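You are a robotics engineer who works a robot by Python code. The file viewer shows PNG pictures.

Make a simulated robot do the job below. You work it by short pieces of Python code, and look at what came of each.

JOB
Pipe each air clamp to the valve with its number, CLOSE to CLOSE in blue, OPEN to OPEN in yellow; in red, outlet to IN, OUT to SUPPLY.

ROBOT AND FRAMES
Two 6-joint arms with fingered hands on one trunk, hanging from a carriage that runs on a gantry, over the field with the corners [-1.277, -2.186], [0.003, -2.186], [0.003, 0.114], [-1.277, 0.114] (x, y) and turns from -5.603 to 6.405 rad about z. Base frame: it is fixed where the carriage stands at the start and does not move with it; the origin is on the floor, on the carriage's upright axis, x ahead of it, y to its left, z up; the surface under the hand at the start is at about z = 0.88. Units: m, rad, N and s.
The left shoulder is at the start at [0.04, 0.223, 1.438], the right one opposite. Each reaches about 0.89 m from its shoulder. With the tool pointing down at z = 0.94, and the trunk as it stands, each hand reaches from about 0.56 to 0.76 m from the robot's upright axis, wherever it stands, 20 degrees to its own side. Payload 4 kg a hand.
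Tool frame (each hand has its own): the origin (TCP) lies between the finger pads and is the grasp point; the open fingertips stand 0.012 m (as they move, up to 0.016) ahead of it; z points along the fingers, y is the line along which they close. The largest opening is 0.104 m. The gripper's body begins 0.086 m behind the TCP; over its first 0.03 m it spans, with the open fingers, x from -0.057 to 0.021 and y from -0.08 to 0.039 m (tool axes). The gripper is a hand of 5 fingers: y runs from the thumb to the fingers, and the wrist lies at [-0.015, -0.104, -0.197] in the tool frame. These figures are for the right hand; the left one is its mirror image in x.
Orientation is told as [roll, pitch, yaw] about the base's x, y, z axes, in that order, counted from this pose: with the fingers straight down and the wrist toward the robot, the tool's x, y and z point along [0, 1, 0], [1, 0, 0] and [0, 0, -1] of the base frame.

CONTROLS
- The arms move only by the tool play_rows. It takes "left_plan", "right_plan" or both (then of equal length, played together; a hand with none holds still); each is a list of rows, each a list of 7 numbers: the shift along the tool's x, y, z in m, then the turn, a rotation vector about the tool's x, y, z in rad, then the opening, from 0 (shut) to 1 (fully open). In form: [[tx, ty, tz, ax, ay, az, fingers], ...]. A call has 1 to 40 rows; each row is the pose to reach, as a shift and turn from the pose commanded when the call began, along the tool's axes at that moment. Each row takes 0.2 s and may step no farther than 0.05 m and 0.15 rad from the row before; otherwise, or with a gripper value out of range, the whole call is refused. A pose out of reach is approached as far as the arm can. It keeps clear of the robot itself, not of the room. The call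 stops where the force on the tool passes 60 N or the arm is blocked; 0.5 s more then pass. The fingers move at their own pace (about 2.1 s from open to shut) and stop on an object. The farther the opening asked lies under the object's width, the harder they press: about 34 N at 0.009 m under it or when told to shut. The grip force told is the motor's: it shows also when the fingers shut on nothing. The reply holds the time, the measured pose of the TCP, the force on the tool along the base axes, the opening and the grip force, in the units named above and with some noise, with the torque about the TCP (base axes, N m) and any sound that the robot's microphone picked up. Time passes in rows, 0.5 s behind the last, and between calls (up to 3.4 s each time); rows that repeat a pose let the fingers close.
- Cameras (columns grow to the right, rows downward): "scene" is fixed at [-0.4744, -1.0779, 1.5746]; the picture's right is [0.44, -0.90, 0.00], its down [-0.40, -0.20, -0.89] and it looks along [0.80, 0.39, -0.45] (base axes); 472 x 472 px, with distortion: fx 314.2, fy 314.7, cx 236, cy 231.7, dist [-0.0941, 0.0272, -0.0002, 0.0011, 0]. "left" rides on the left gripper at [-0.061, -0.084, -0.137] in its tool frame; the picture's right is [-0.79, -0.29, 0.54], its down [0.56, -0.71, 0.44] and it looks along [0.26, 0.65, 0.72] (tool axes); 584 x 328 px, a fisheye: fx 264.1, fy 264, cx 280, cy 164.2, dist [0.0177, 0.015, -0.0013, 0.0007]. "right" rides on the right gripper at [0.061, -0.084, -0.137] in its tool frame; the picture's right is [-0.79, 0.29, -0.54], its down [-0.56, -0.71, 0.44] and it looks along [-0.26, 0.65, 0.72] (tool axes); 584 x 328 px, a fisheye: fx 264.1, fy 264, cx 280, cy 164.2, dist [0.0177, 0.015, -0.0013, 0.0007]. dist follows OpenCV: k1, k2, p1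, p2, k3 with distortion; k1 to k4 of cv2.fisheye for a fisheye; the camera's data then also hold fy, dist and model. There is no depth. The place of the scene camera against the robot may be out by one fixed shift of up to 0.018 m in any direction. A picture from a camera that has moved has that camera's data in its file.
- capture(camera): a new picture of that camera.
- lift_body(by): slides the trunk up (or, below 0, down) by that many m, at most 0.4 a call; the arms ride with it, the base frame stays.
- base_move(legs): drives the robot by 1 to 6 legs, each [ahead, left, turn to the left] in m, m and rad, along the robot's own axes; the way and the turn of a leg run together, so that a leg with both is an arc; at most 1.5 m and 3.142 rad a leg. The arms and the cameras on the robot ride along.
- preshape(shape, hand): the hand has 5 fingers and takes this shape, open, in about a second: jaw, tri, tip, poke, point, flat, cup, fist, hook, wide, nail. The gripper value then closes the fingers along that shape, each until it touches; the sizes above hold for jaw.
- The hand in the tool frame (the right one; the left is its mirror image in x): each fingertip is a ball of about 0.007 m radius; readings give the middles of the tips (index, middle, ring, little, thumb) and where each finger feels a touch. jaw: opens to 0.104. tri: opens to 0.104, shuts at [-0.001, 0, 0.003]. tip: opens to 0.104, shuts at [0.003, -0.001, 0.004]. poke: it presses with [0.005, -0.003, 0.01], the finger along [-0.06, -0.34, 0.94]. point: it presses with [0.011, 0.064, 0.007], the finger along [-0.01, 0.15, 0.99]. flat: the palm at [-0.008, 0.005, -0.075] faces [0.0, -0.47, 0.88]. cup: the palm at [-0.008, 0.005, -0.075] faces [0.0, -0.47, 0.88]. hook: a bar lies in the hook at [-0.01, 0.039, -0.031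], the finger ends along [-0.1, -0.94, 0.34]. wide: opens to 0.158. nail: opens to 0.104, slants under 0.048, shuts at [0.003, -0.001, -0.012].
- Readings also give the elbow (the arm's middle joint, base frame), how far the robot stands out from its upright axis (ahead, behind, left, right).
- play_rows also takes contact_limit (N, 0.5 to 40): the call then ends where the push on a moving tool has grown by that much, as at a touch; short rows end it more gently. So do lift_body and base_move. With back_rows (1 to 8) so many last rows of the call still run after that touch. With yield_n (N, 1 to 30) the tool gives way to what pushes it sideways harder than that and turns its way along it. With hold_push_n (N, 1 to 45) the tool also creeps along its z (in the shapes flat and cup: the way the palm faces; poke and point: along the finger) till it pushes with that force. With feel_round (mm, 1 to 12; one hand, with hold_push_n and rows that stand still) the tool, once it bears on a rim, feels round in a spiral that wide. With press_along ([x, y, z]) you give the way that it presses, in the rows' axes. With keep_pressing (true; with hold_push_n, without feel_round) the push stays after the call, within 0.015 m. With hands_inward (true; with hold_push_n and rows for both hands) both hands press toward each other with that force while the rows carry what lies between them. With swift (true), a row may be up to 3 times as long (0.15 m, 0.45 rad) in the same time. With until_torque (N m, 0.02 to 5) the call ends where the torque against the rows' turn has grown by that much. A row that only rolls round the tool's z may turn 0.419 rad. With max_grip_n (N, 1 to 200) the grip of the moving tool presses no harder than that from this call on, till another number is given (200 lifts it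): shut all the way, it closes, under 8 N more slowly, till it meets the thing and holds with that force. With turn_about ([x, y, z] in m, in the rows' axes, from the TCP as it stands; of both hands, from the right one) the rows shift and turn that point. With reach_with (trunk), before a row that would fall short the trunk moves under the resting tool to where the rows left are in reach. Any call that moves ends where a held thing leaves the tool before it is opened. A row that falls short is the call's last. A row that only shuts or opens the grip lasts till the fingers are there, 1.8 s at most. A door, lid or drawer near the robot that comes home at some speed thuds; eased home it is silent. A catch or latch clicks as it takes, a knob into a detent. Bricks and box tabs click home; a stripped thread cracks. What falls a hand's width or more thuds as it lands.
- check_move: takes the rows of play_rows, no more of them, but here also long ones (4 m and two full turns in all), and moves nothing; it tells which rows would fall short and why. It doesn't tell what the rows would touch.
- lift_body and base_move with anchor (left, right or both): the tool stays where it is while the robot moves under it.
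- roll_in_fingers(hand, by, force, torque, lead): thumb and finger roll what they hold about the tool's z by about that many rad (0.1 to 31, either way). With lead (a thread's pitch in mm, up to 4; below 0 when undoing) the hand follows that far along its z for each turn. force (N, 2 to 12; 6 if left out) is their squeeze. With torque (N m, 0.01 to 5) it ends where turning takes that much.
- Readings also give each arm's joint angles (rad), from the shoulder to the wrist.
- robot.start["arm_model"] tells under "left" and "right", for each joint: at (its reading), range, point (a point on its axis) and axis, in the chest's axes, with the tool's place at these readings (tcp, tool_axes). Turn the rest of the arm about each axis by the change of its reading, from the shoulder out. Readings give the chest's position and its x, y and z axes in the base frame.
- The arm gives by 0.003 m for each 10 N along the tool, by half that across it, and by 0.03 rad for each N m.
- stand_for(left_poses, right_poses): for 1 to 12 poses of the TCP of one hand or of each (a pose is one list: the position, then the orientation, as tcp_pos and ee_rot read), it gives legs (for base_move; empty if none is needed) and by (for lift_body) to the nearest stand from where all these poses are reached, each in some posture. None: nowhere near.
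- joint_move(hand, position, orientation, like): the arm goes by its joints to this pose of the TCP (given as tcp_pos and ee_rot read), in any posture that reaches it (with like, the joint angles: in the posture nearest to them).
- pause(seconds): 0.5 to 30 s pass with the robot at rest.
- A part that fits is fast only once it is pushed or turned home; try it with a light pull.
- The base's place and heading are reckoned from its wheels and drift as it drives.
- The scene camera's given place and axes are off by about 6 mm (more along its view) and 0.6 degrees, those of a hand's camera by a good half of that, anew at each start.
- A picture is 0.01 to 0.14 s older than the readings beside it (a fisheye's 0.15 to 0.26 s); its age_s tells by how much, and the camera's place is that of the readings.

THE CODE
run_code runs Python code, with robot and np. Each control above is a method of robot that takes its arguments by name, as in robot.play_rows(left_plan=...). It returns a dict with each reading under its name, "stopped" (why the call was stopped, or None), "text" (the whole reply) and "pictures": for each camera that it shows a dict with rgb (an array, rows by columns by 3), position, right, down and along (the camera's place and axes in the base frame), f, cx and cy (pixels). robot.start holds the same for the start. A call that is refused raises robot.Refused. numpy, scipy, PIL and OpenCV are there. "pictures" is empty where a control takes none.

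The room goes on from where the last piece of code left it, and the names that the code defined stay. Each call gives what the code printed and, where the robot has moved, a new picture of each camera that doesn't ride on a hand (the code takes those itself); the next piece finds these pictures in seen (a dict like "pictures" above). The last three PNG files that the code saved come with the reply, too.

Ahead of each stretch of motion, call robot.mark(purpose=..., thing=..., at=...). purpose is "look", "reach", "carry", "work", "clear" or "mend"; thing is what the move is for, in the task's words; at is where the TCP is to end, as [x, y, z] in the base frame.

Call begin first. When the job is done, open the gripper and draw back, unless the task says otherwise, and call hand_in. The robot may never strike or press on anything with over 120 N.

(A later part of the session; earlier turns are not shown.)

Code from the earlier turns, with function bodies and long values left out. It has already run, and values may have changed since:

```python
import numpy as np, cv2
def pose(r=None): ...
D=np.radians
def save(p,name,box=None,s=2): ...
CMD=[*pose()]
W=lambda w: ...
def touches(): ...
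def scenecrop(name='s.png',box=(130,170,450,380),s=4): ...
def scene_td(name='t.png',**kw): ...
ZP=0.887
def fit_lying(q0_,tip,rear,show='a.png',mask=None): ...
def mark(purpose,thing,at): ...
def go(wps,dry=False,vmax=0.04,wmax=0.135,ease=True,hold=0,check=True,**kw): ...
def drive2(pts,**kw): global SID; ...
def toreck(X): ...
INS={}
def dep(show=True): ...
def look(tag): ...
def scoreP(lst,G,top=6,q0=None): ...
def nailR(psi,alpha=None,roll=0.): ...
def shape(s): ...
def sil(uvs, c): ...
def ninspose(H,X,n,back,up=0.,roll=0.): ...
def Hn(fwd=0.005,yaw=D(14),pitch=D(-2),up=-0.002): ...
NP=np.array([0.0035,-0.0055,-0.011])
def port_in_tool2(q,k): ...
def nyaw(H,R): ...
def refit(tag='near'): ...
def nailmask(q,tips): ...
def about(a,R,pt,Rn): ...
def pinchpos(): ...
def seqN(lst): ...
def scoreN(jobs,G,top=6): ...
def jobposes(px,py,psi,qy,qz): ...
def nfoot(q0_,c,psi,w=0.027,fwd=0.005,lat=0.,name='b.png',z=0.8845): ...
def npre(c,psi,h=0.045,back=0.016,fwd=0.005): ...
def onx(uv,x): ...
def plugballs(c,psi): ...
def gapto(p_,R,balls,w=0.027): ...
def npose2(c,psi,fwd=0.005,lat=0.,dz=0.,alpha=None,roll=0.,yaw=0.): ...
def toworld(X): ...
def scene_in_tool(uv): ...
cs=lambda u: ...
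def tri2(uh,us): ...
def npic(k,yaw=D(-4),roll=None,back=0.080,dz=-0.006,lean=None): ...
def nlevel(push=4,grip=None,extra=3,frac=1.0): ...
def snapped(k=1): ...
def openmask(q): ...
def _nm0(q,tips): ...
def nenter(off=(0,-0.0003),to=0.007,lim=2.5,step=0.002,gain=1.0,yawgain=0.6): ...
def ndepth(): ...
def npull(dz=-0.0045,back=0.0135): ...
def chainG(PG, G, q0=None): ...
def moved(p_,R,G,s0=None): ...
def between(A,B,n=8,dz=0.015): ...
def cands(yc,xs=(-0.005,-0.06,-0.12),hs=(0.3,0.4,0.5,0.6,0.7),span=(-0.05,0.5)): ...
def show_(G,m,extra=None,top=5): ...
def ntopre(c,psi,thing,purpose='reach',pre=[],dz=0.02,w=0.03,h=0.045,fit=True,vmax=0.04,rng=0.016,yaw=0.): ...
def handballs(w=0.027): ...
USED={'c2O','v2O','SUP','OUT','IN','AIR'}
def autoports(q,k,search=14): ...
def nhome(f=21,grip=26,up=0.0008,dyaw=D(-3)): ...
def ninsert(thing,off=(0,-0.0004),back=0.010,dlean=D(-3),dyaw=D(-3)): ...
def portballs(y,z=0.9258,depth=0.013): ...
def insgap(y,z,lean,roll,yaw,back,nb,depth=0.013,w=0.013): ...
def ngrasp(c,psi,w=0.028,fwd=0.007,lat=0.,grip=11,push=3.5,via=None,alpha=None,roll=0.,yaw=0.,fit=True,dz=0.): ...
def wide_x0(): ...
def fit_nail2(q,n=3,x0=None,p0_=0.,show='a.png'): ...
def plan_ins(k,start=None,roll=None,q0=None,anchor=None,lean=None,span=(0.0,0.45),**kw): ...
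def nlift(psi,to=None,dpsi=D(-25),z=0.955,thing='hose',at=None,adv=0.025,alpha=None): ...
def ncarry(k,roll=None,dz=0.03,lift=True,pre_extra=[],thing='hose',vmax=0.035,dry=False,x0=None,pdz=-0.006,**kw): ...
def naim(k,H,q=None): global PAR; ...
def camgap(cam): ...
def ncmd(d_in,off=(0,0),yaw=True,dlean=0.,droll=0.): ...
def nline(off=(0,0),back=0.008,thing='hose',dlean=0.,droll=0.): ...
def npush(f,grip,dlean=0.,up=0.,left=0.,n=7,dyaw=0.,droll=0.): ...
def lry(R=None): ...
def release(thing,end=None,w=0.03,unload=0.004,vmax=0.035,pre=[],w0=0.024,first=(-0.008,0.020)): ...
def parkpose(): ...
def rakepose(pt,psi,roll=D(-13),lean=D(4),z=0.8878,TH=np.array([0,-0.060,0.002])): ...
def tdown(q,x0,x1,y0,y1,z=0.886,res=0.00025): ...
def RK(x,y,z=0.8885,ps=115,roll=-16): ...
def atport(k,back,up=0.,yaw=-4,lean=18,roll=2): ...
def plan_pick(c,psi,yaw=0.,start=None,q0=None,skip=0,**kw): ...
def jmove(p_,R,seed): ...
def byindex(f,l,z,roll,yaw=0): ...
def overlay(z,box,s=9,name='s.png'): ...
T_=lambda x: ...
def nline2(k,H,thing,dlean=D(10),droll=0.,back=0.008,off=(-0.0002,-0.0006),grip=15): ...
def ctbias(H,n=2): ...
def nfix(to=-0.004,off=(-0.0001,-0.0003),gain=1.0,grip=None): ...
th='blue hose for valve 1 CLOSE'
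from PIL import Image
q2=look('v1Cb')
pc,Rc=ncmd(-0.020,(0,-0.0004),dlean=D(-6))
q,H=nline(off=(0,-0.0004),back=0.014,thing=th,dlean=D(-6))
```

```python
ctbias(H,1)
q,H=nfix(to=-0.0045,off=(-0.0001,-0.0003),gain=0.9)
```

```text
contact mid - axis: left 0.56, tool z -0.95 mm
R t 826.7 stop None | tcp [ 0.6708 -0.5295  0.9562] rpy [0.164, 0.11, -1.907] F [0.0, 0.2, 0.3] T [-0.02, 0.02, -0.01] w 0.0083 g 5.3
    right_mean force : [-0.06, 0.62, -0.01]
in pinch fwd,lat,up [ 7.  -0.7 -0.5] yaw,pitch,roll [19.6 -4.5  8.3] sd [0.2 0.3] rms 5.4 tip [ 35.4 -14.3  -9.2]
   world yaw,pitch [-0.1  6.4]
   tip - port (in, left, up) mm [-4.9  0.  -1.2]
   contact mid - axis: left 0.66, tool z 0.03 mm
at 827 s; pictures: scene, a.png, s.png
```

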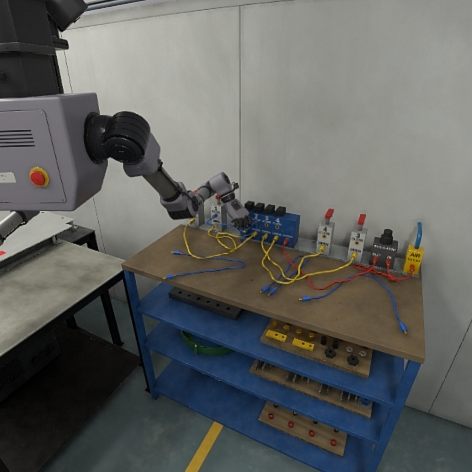

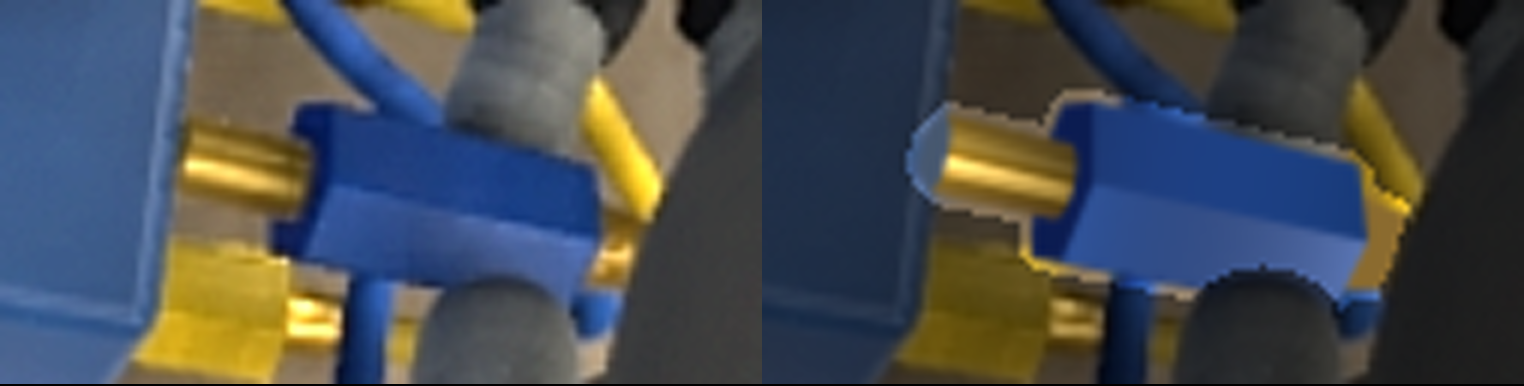

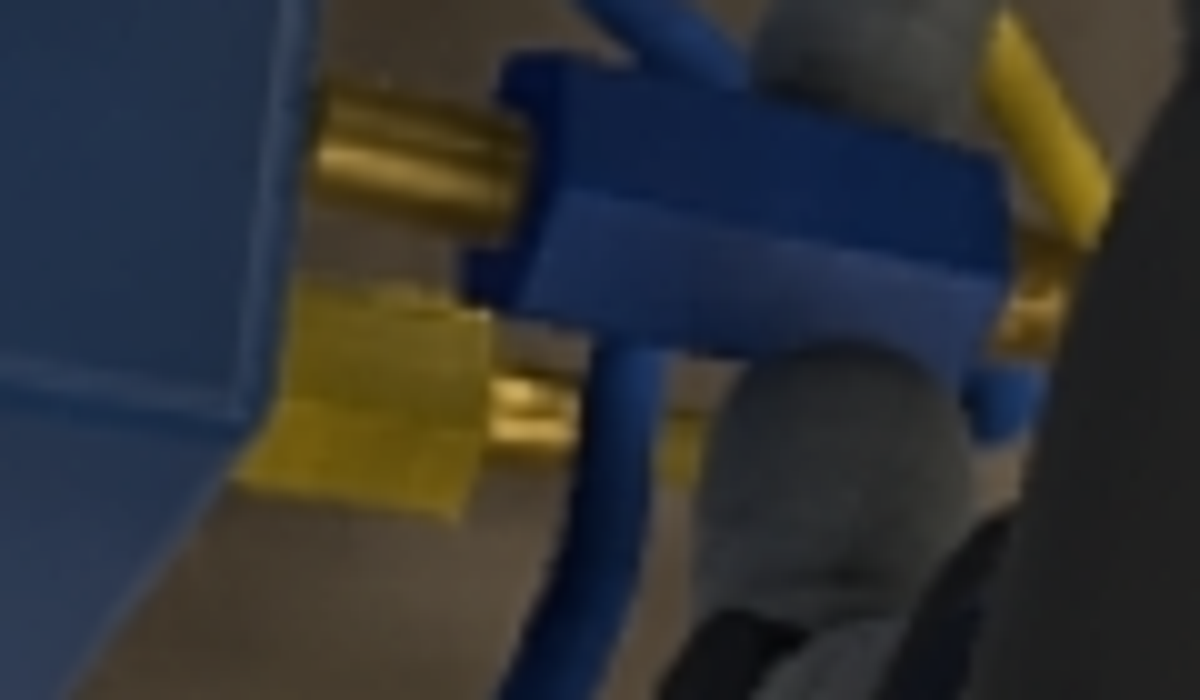

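```python
o=nenter(off=(-0.0001,-0.0004),to=0.007,lim=2.5,step=0.0016,gain=0.8); pinchpos(); ndepth(); touches()
```

```text
R t 828.8 stop stopped in row 8 (right hand): the force on the tool changed by as much as was asked; the commanded pose now lies on the row's line, as far along as the tool got | tcp [ 0.6794 -0.531   0.9574] rpy [0.166, 0.11, -1.907] F [-0.6, -0.4, 0.4] T [-0.02, 0.0, -0.05] w 0.0078 g 6.8
    stopped in row 8 (right hand) : the force on the tool changed by as much as was asked; the commanded pose now lies on the row's line, as far along as the tool got
   tip - port (in, left, up) mm [ 3.4  0.6 -0.6]
   pinch - port: by TCP [-30.6   3.2  -5.7] by joints [-30.7   1.8  -4. ] tips x [ 6.6 -0.8]
   depth ~3.4 mm at 0.6 N
tips tool [ 0.0066  0.0083 -0.012  -0.0008 -0.016  -0.0126] world [ 0.6805 -0.5416  0.9693  0.6815 -0.5163  0.9714]
  touch 0 [0.0052, 0.004, -0.0122] rel [-0.0014 -0.0043 -0.0002] world [ 0.6806 -0.5371  0.9698]
  touch 4 [0.0013, -0.0098, -0.0116] rel [0.0021 0.0062 0.001 ] world [ 0.6816 -0.5228  0.9701]
at 829 s; pictures: scene
```

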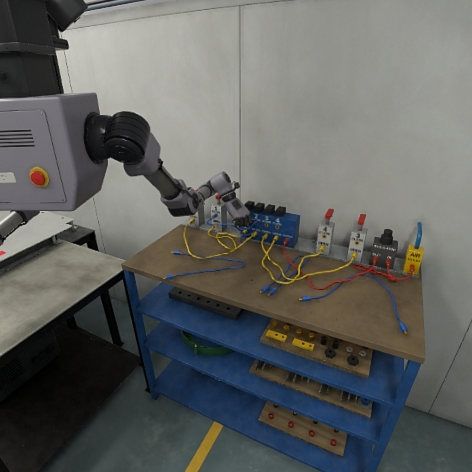

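```python
nlevel(push=4); ndepth()
npush(11,16,dlean=D(-1),dyaw=D(-4),up=0.0006,n=6); ndepth(); print(snapped(2),lry())
```

```text
rise 4.5 side -1.5
R t 830.1 stop None | tcp [ 0.6809 -0.5313  0.9632] rpy [0.163, 0.109, -1.911] F [-2.6, -0.7, 0.2] T [0.02, -0.01, -0.06] w 0.0075 g 10.9
    right_mean force : [-2.79, 0.13, -0.53]
   pinch - port: by TCP [-29.3   2.7  -0. ] by joints [-29.5   1.    0.1] tips x [ 6.6 -1.2]
   depth ~4.2 mm at 2.6 N
R t 831.9 stop None | tcp [ 0.6875 -0.5327  0.9619] rpy [0.149, 0.103, -1.978] F [-7.5, -0.3, 0.5] T [-0.01, -0.07, -0.02] w 0.0068 g 15.7
    right_mean force : [-5.91, -0.21, -0.21]
   pinch - port: by TCP [-23.6   1.2  -1.4] by joints [-24.9   0.2   0.2] tips x [ 6.6 -3.4]
   depth ~7.8 mm at 7.5 N
False [-7.5  9.8  3.3]
at 832 s; pictures: scene
```

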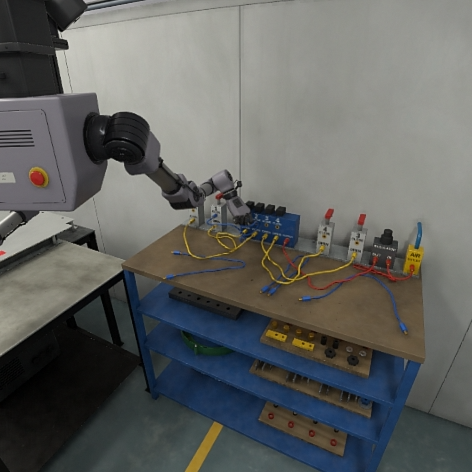

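```python
npush(21,26,dlean=D(-2),dyaw=D(-6),up=0.0008,n=9); ndepth(); print(snapped(1),lry()); q=look('pushed'); save(q,'r2.png')
```

```text
R t 833.9 stop None | tcp [ 0.6953 -0.5307  0.9595] rpy [0.112, 0.09, -2.091] F [-18.5, 1.5, 2.8] T [-0.07, -0.31, -0.04] w 0.0058 g 26.2
    right_mean force : [-14.49, 0.51, 1.02]
    heard : snap
   pinch - port: by TCP [-17.3   2.6  -2.9] by joints [-15.6  -0.5  -0.8] tips x [ 6.6 -6.5]
   depth ~14.9 mm at 18.5 N
True [-13.9   7.6   3.2]
at 834 s; pictures: scene, r2.png
```

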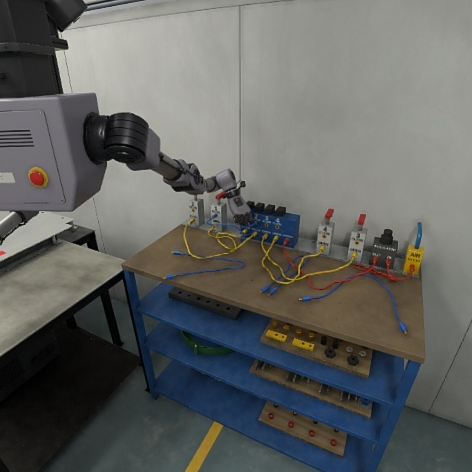

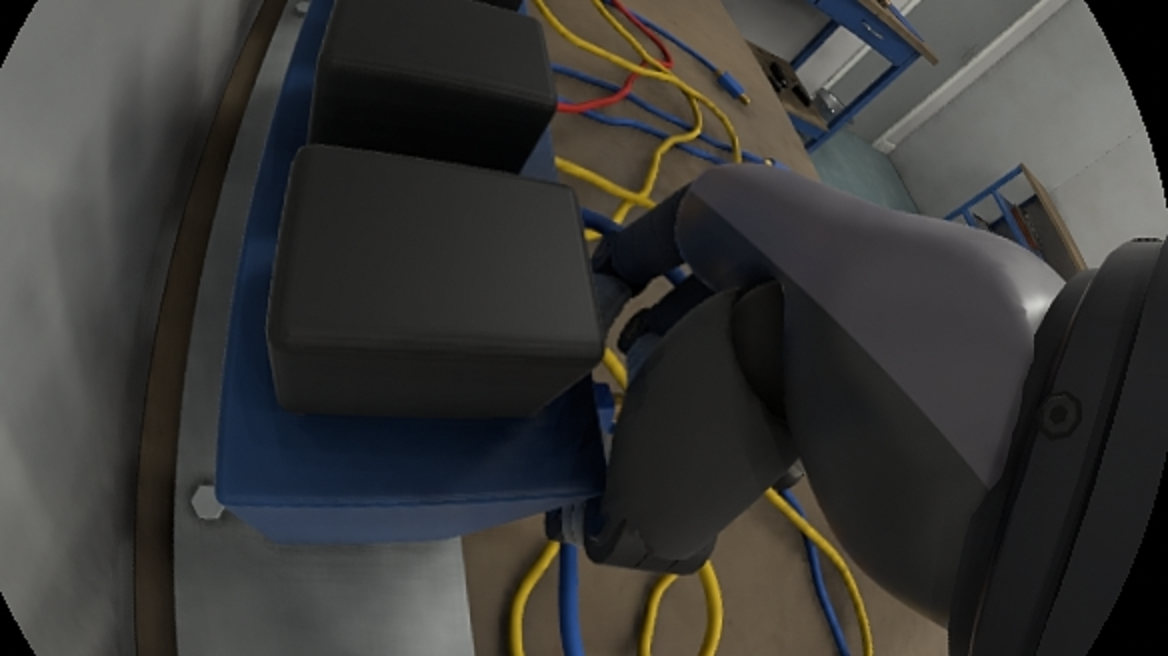

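```python
npull(dz=-0.003,back=0.015); ndepth(); print(lry())
```

```text
R t 834.9 stop None | tcp [ 0.6899 -0.5322  0.963 ] rpy [0.121, 0.097, -2.083] F [11.4, 0.1, -2.7] T [0.01, 0.16, -0.01] w 0.0041 g 25.9
    right_mean force : [10.87, 0.15, -2.15]
   pinch - port: by TCP [-20.6   1.7  -0.5] by joints [-21.9  -0.1  -0.7] tips x [ 7.2 -4. ]
   depth ~14.6 mm at -11.4 N
[-13.4   8.2   3.4]
at 835 s; pictures: scene
```

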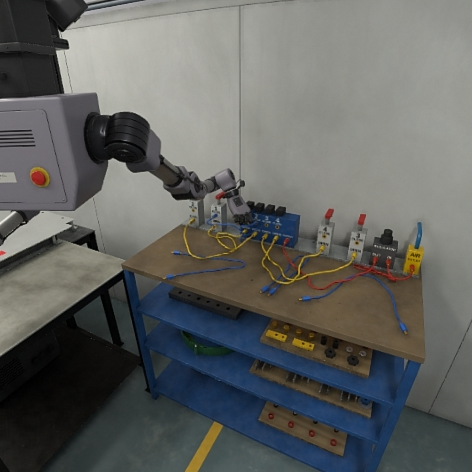

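```python
USED.add('v1C')
a,R=CMD[0].copy(),CMD[1].copy()
q=release(th,(np.array([0.555,-0.475,1.015]),nailR(D(50),D(12),0),W(0.03)),unload=0.006,w0=0.021,first=(-0.010,0.020),pre=[(a+[-0.045,0.008,0.052],nailR(D(0),D(12),D(2)),W(0.03))])
c=toreck([0.46,-0.315,ZP]); g=plan_pick(c,D(100))
```

```text
rows 13 max err 0.0000 min margin 0.09 max dq 0.28 end q [ 0.04  0.11  1.9  -0.43 -1.64  1.36]
R t 838.3 stop None | tcp [ 0.5607 -0.4775  1.0189] rpy [0.209, 0.049, -0.965] F [1.0, 1.1, 0.6] T [0.0, -0.01, 0.01] w 0.0308 g 0.0
   [-0.06   -0.2241  0.401   1.438 ] q 0.34 sc 0.29
   [-0.06   -0.2241  0.4     1.438 ] q 0.34 sc 0.29
   [-0.005  -0.1891  0.401   1.438 ] q 0.37 sc 0.29
   [-0.005  -0.1891  0.4     1.438 ] q 0.37 sc 0.29
   [-0.06   -0.2591  0.5     1.438 ] q 0.35 sc 0.29
   here 0.07
at 838 s; pictures: scene, r2.png
```

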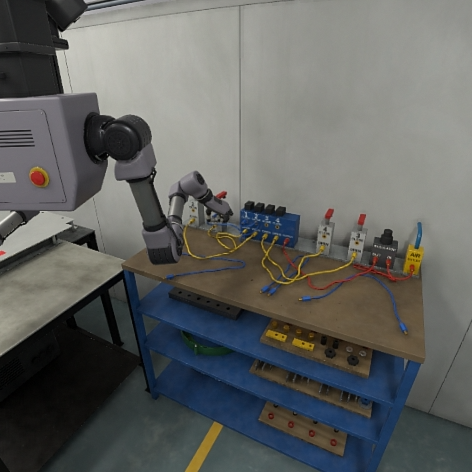

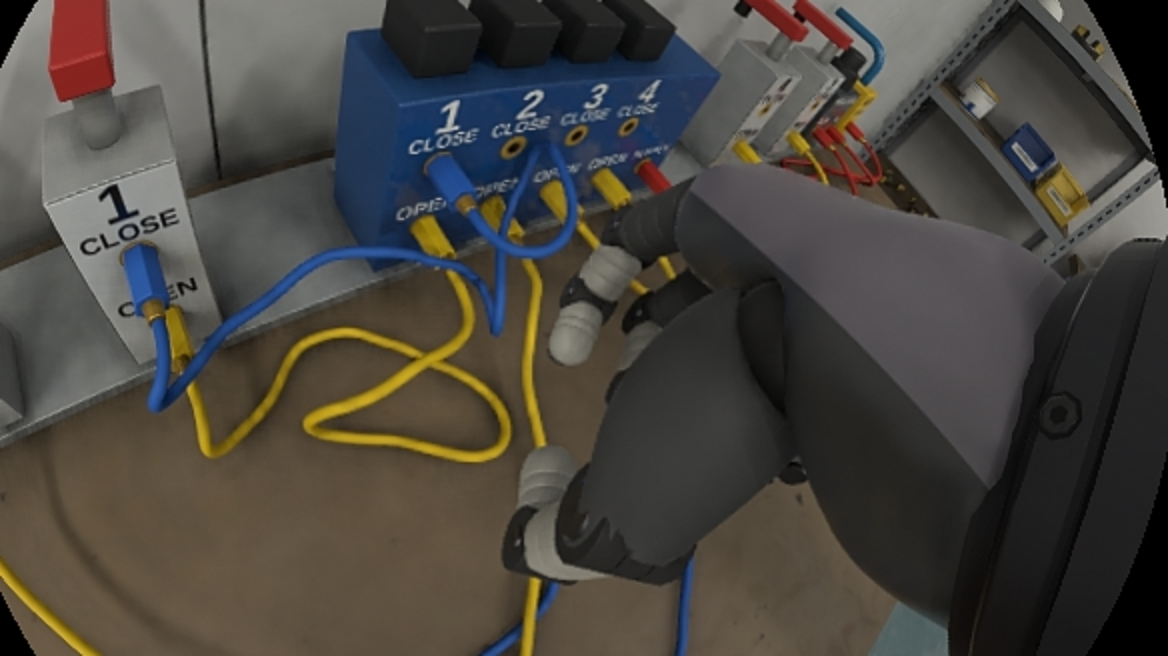

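```python
q=look('released'); save(q,'r2.png',(180,50,330,190),8); qs=scenecrop('s.png',(215,205,285,255),16)
```

```text
at 838 s; pictures: r2.png, s.png
```

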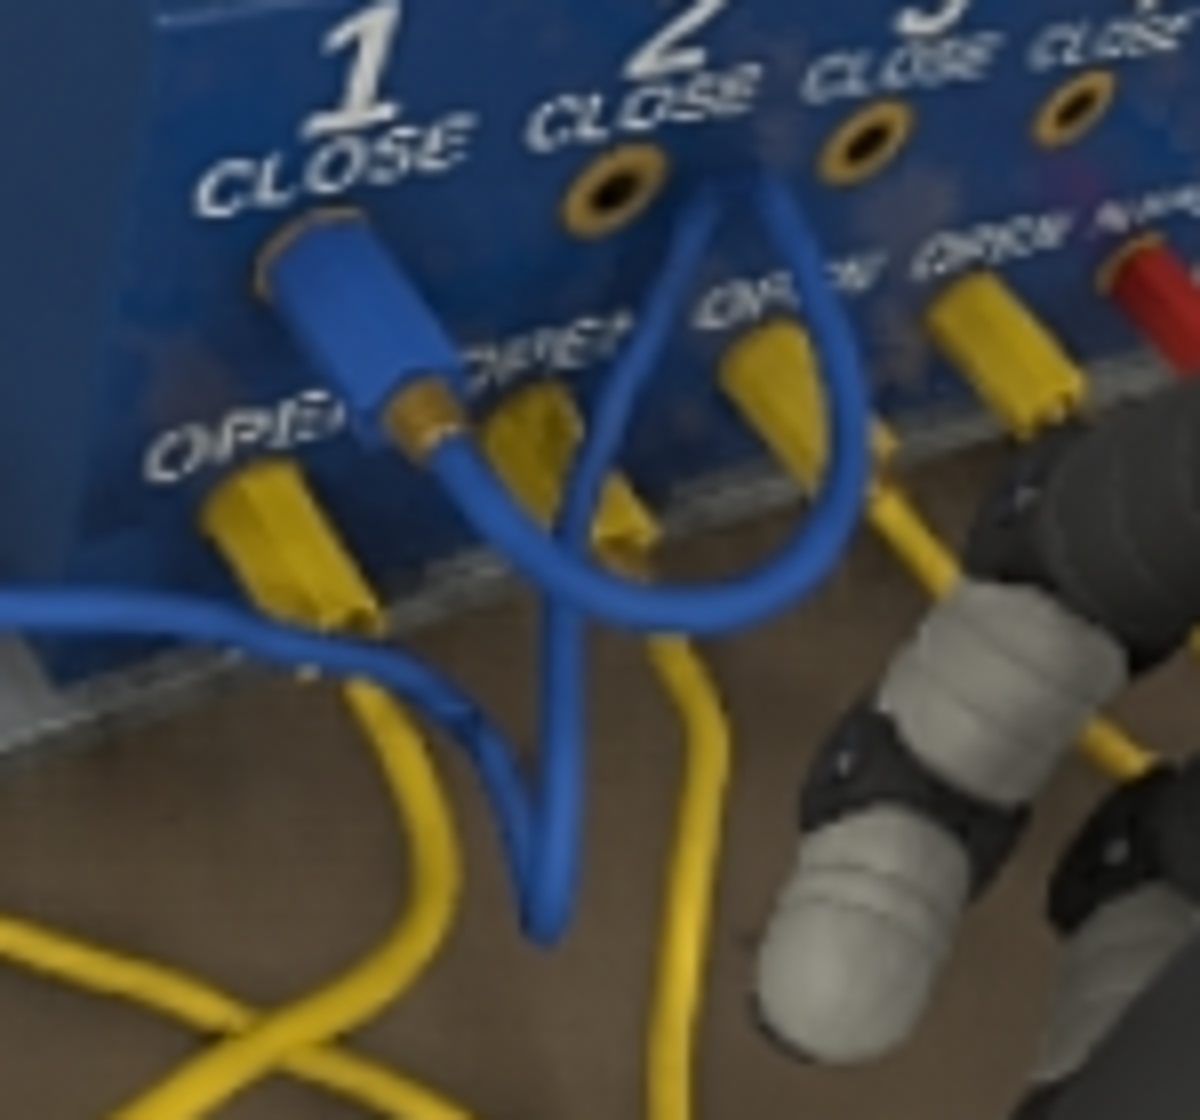

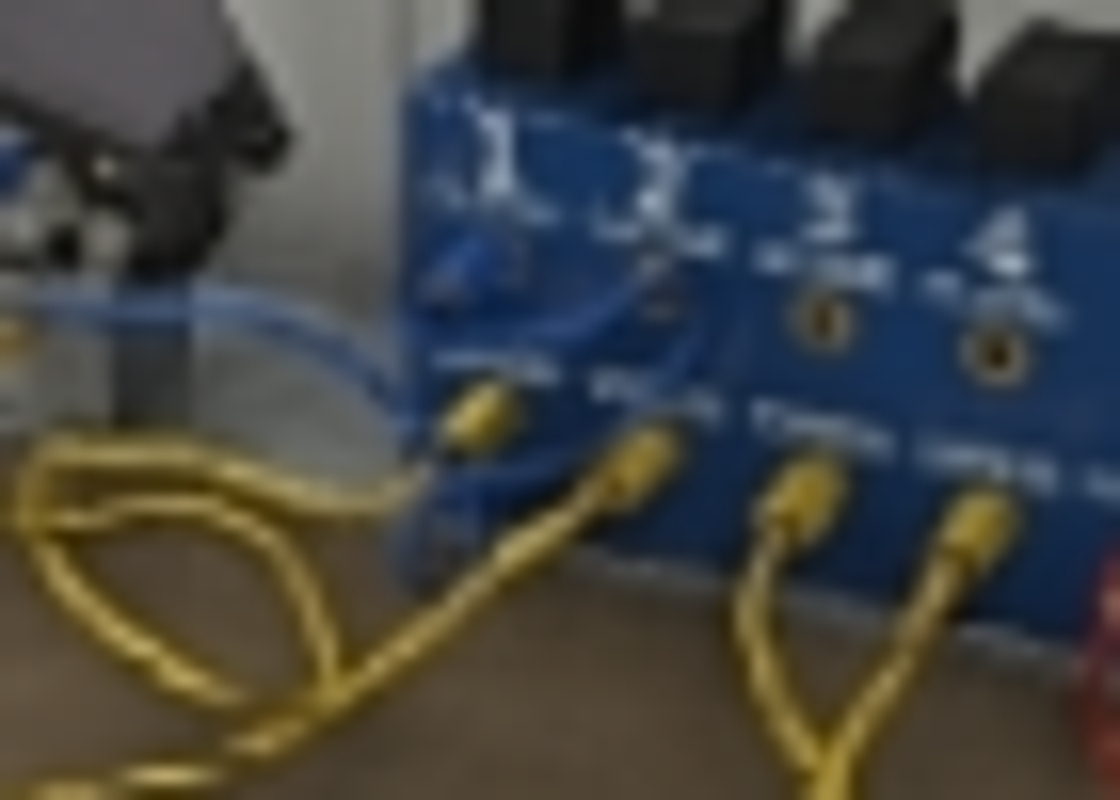

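```python
c=toreck([0.46,-0.315,ZP]); psi=D(100); k='v2C'
G=np.array([(-0.008,y,h,1.438) for y in np.arange(-0.40,-0.15,0.02) for h in (0.4,0.45,0.5,0.55,0.6,0.7)])
Tt=lambda x:(np.tile(x[0],(len(G),1)),np.tile(x[1],(len(G),1,1)))
A=moved(*CMD,G); pre=npre(c,psi); gg=npose2(c,psi,0.008,alpha=D(15)); up=(np.array([0.42,-0.34,0.99]),nailR(D(85),D(14))); pic=npic(k,roll=D(10),lean=D(17),dz=0.02); fin=npic(k,yaw=D(-14),roll=D(10),back=0.014,dz=0,lean=D(12))
m,Q=chainG([A]+between(A,pre)+[Tt(gg),Tt(up)]+between(Tt(up),pic)+[Tt(fin)],G,None)
I=np.argsort(-m.min(0))[:8]
for i in I: print(G[i],np.round(m[:,i],2))
```

```text
[-0.008 -0.22   0.45   1.438] [0.37 0.43 0.48 0.5  0.49 0.49 0.49 0.48 0.48 0.47 0.24 0.28 0.33 0.39 0.33 0.28 0.26 0.25 0.26 0.27]
[-0.008 -0.24   0.5    1.438] [0.37 0.42 0.47 0.5  0.49 0.48 0.48 0.47 0.46 0.46 0.24 0.27 0.32 0.37 0.3  0.26 0.24 0.23 0.24 0.33]
[-0.008 -0.22   0.4    1.438] [0.37 0.43 0.49 0.48 0.46 0.45 0.44 0.43 0.42 0.42 0.25 0.31 0.37 0.4  0.33 0.28 0.25 0.25 0.26 0.22]
[-0.008 -0.26   0.55   1.438] [0.37 0.42 0.47 0.49 0.48 0.47 0.46 0.45 0.44 0.44 0.24 0.27 0.3  0.35 0.28 0.24 0.23 0.22 0.22 0.28]
[-0.008 -0.2    0.45   1.438] [0.37 0.42 0.48 0.5  0.48 0.47 0.47 0.48 0.5  0.54 0.22 0.26 0.31 0.38 0.37 0.33 0.3  0.29 0.29 0.26]
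[-0.008 -0.24   0.45   1.438] [0.37 0.43 0.48 0.47 0.46 0.44 0.43 0.41 0.4  0.41 0.22 0.3  0.35 0.38 0.3  0.25 0.23 0.22 0.23 0.29]
[-0.008 -0.22   0.5    1.438] [0.37 0.42 0.47 0.5  0.48 0.47 0.46 0.47 0.49 0.52 0.22 0.25 0.3  0.36 0.34 0.31 0.29 0.28 0.27 0.32]
[-0.008 -0.26   0.6    1.438] [0.37 0.42 0.46 0.49 0.47 0.46 0.45 0.46 0.48 0.49 0.22 0.24 0.27 0.32 0.3  0.27 0.27 0.28 0.27 0.27]
at 838 s; pictures: none, as the robot has not moved
```

```python
th='blue hose for valve 2 CLOSE'
mark('reach',th,c); drive2([(-0.008,-0.23,0.48)])
c=toreck([0.46,-0.315,ZP])
q=ntopre(c,psi,th,fit=False,dz=0.015)
Image.fromarray(tdown(q,0.36,0.58,-0.24,-0.50,res=0.0004)).save('td.png')
```

```text
R t 839.5 stop None | tcp [ 0.5725 -0.3721  1.0188] rpy [0.209, 0.05, -0.892] F [0.7, 0.5, 0.0] T [-0.02, -0.01, -0.04] w 0.0308 g 0.2
stand [-0.0048 -0.2303  0.484   1.4391]
route [0. 0. 0. 0. 0. 0.] q min 0.40 len 0.15 rows 8 clear 0.118
rows 8 max err 0.0000 min margin 0.40 max dq 0.10 end q [-0.35  0.07  2.01 -0.18 -1.09  0.72]
R t 841.6 stop None | tcp [ 0.4668 -0.337   0.9219] rpy [0.168, 0.044, -0.098] F [-0.6, -0.6, -0.9] T [0.02, 0.01, -0.02] w 0.0308 g 0.0
    right_mean force : [0.34, 0.22, 0.08]
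at 842 s; pictures: scene, r2.png, td.png
```

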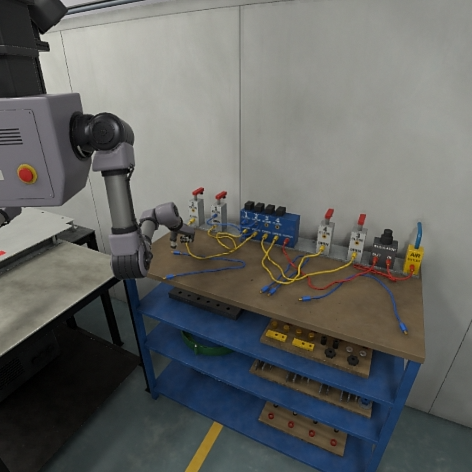

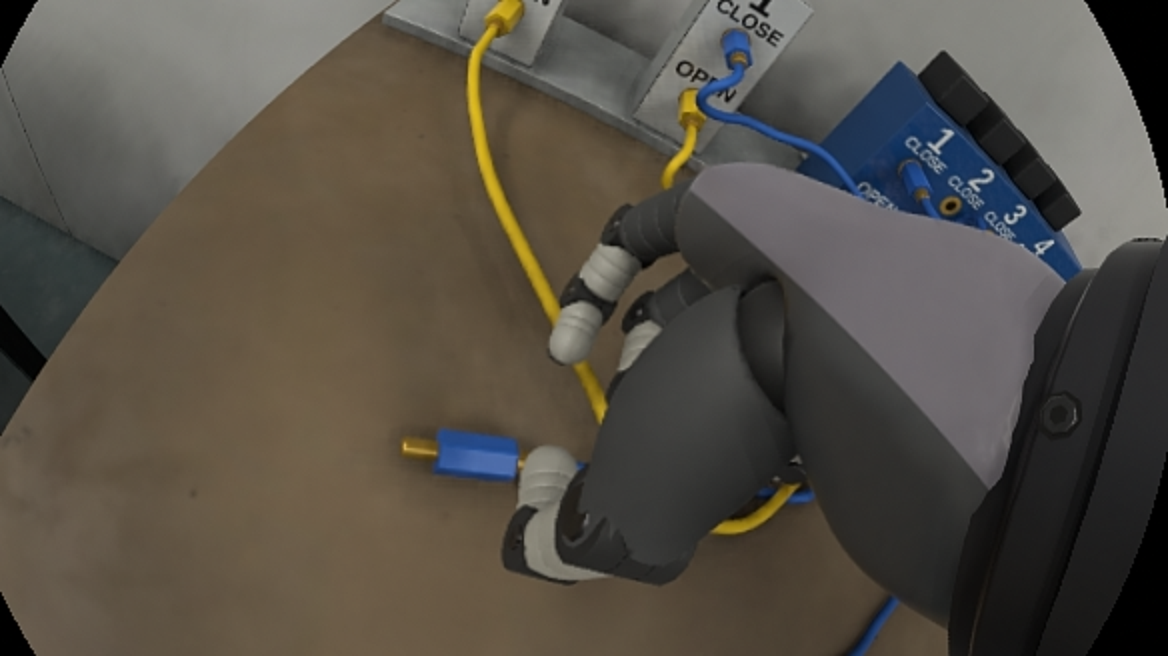

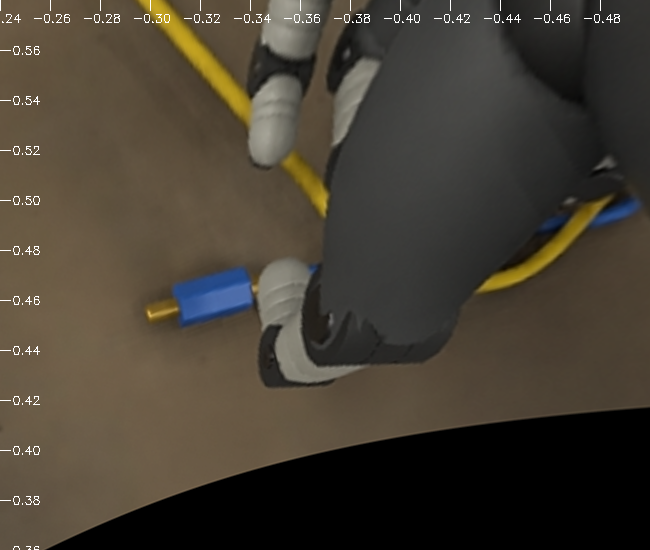

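```python
c,psi=fit_lying(q,np.array([402,447])/2,np.array([535,462])/2)
q,_=ngrasp(c,psi,0.028,0.008,0,alpha=D(15),roll=D(-1),push=4.5,fit=False); H=fit_nail2(q,p0_=-D(15))
```

```text
lying [ 0.4595 -0.323 ] dz -0.1 psi,pitch,roll [105.3   0.   28.4] rms 4.3
rows 5 max err 0.0000 min margin 0.49 max dq 0.08 end q [-0.37  0.13  1.87 -0.02 -0.88  0.67]
R t 843.0 stop None | tcp [ 0.4667 -0.3309  0.875 ] rpy [0.257, 0.054, -0.001] F [0.0, 0.9, 0.7] T [-0.04, -0.02, 0.01] w 0.0293 g 0.1
tips tool [ 0.0086  0.02   -0.0124  0.0005 -0.0228 -0.0131] world [ 0.4874 -0.3258  0.8881  0.4446 -0.3337  0.889 ]
R t 845.1 stop None | tcp [ 0.4662 -0.3311  0.8747] rpy [0.256, 0.053, -0.001] F [0.0, 1.5, 4.0] T [-0.03, 0.03, 0.0] w 0.0126 g 10.9
    right_mean force : [-0.03, 0.2, 4.1]
tips tool [ 0.0067  0.0101 -0.013   0.0015 -0.0156 -0.0145] world [ 0.477  -0.3279  0.8884  0.4514 -0.3333  0.8899]
  touch 0 [0.0059, 0.0052, -0.0145] rel [-0.0008 -0.0049 -0.0015] world [ 0.4722 -0.3291  0.8899]
  touch 4 [0.0007, -0.0095, -0.0113] rel [-0.0008  0.0061  0.0032] world [ 0.4573 -0.3333  0.8863]
in pinch fwd,lat,up [ 7.5 -0.2 -1.2] yaw,pitch,roll [ 12.5 -14.5  23.3] rms 5.9 tip [36.6 -9.7 -3.9]
at 845 s; pictures: scene, r2.png, a.png
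```

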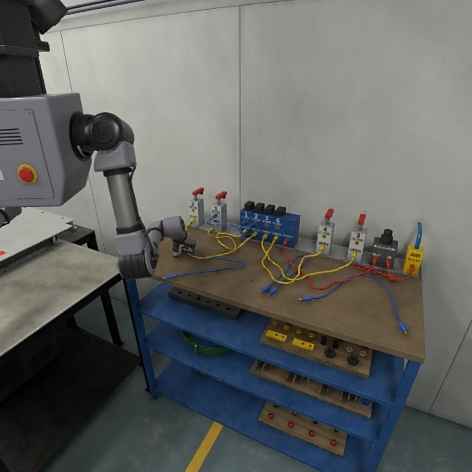

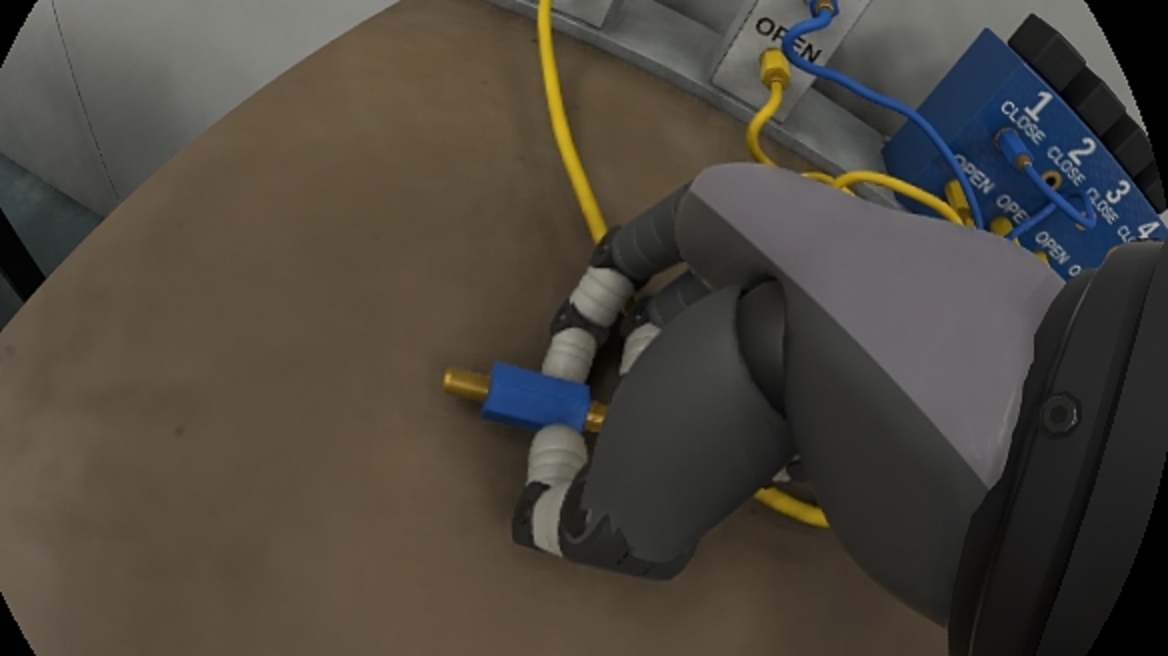

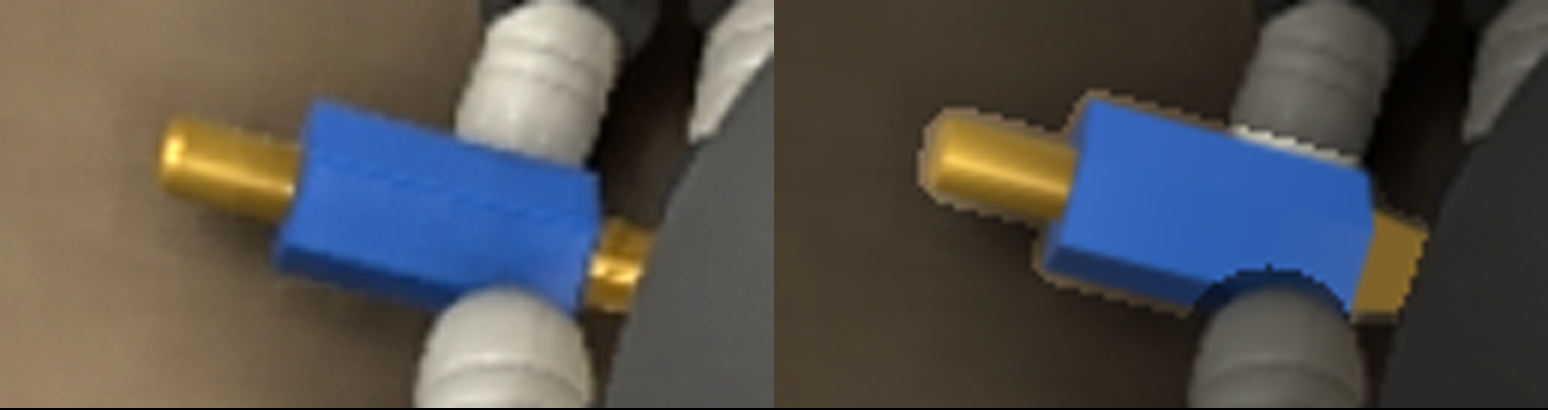

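```python
a,R=CMD[0].copy(),CMD[1].copy()
def PN(x,y,z,ps,al_=14,ro=0,w=0.0):
    Rn=nailR(D(ps),D(al_),D(ro)); p_=toreck([x,y,z]); return (p_-Rn@NP,Rn,w)
wps=[(a+[-0.003,0,0.012],R,0.0),PN(0.425,-0.33,0.91,106),PN(0.385,-0.345,0.935,104),PN(0.385,-0.37,0.985,95)]
go(wps,dry=True,vmax=0.025,wmax=0.14)
```

```text
rows 8 max err 0.0000 min margin 0.19 max dq 0.08 end q [-0.64  0.1   2.33 -0.18 -1.12  0.87]
every row is in reach
right fingertips at the last pose, as now bent (base frame): [[0.4, -0.369, 0.985], [0.385, -0.393, 1.021], [0.378, -0.409, 1.025], [0.372, -0.425, 1.026], [0.373, -0.371, 0.986]]
at 845 s; pictures: scene
```

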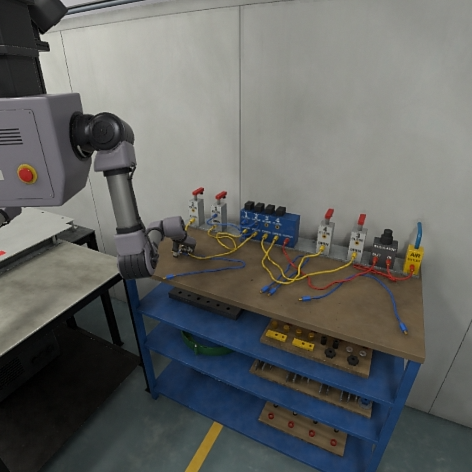

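```python
mark('carry',th,npic(k)[0]); go(wps,vmax=0.025,wmax=0.14); touches()
q=look('lift'); save(q,'r2.png'); H=fit_nail2(q,x0=H['x']); scenecrop('s.png',(140,200,280,300),8)
```

```text
rows 8 max err 0.0000 min margin 0.19 max dq 0.08 end q [-0.64  0.1   2.33 -0.18 -1.12  0.87]
R t 847.1 stop None | tcp [ 0.3869 -0.3714  0.9709] rpy [0.24, 0.065, -0.181] F [-0.3, -0.4, -0.3] T [-0.02, 0.02, 0.02] w 0.0098 g 4.8
tips tool [ 0.0069  0.0102 -0.0121 -0.0001 -0.0156 -0.013 ] world [ 0.3985 -0.3696  0.9836  0.3718 -0.3719  0.9845]
  touch 0 [0.0066, 0.0039, -0.0139] rel [-0.0003 -0.0063 -0.0018] world [ 0.3923 -0.3692  0.9857]
  touch 4 [0.0015, -0.0095, -0.0112] rel [0.0016 0.0061 0.0018] world [ 0.3781 -0.371   0.9827]
in pinch fwd,lat,up [ 7.2 -0.2 -1.7] yaw,pitch,roll [16.6 -9.2 17. ] rms 4.8 tip [ 35.7 -12.1  -5.4]
at 847 s; pictures: scene, r2.png, a.png, s.png
```

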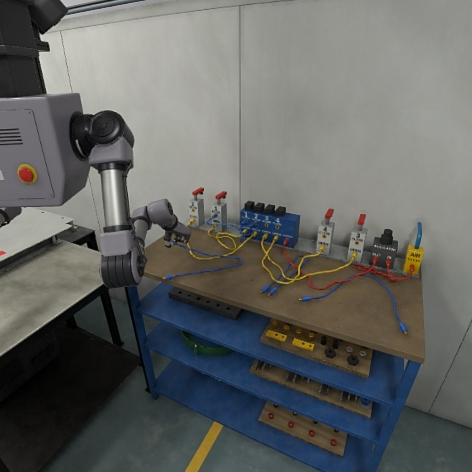

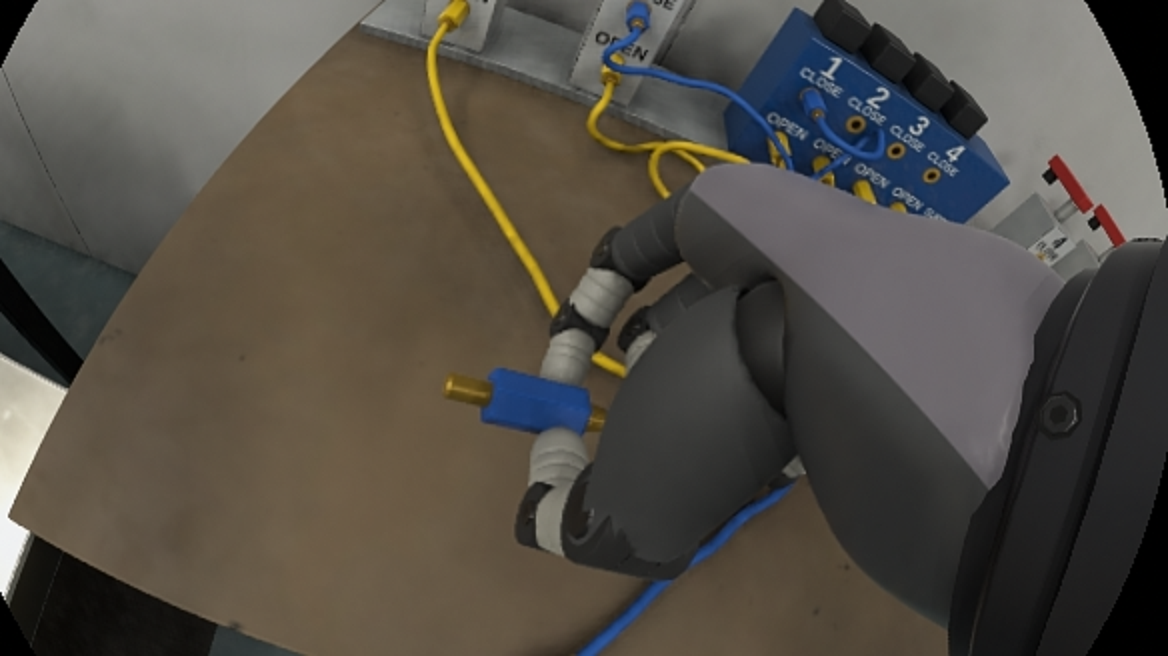

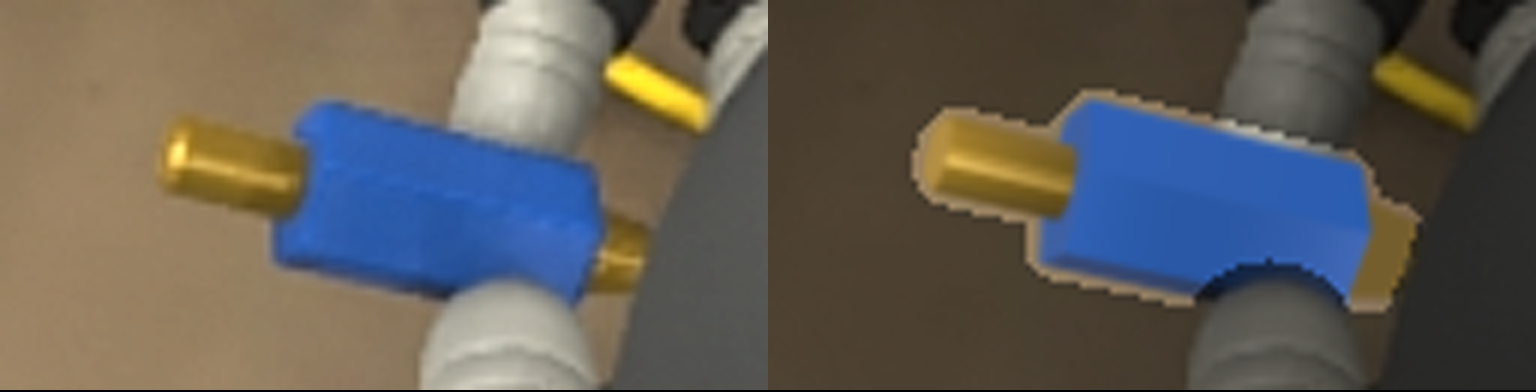

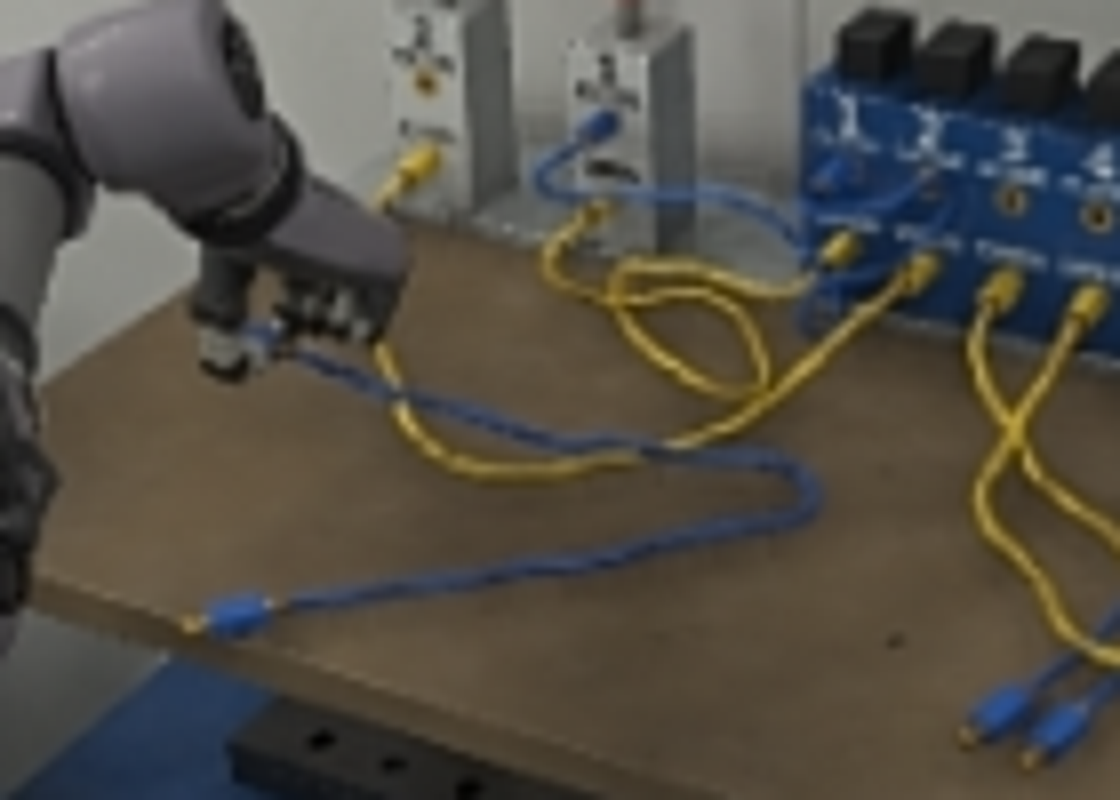

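```python
q,H=ncarry(k,roll=D(9),lift=False,dz=0.03,thing=th,x0=H['x'],lean=D(18),vmax=0.032,pdz=0.026,back=0.075)
scene_td('t.png')
```

```text
route [ 0.04 -0.04  0.2   0.03 -0.03  0.11] q min 0.19 len 0.34 rows 15 clear 0.060
rows 15 max err 0.0000 min margin 0.19 max dq 0.17 end q [ 0.09  0.67  1.52  0.22 -1.76  2.42]
R t 850.8 stop None | tcp [ 0.6356 -0.582   0.9863] rpy [0.256, 0.235, -1.909] F [-0.6, 0.4, 1.0] T [0.01, -0.03, 0.02] w 0.0092 g 4.8
    right_mean force : [-0.27, -0.54, 0.03]
tips tool [ 0.0071  0.008  -0.0126 -0.0007 -0.0153 -0.0134] world [ 0.6354 -0.5936  0.998   0.6357 -0.5694  1.0023]
  touch 0 [0.0047, 0.0048, -0.0125] rel [-0.0024 -0.0032  0.0001] world [ 0.6343 -0.5898  0.9981]
  touch 4 [0.0009, -0.0099, -0.0108] rel [0.0016 0.0054 0.0026] world [ 0.6362 -0.5746  0.999 ]
in pinch fwd,lat,up [ 7.  -0.7 -2.1] yaw,pitch,roll [20.4 -4.7 14.9] rms 5.9 tip [ 35.2 -14.8  -8.1]
   world dir [ 0.9719 -0.023   0.2342]
at 851 s; pictures: scene, r2.png, a.png, t.png
```

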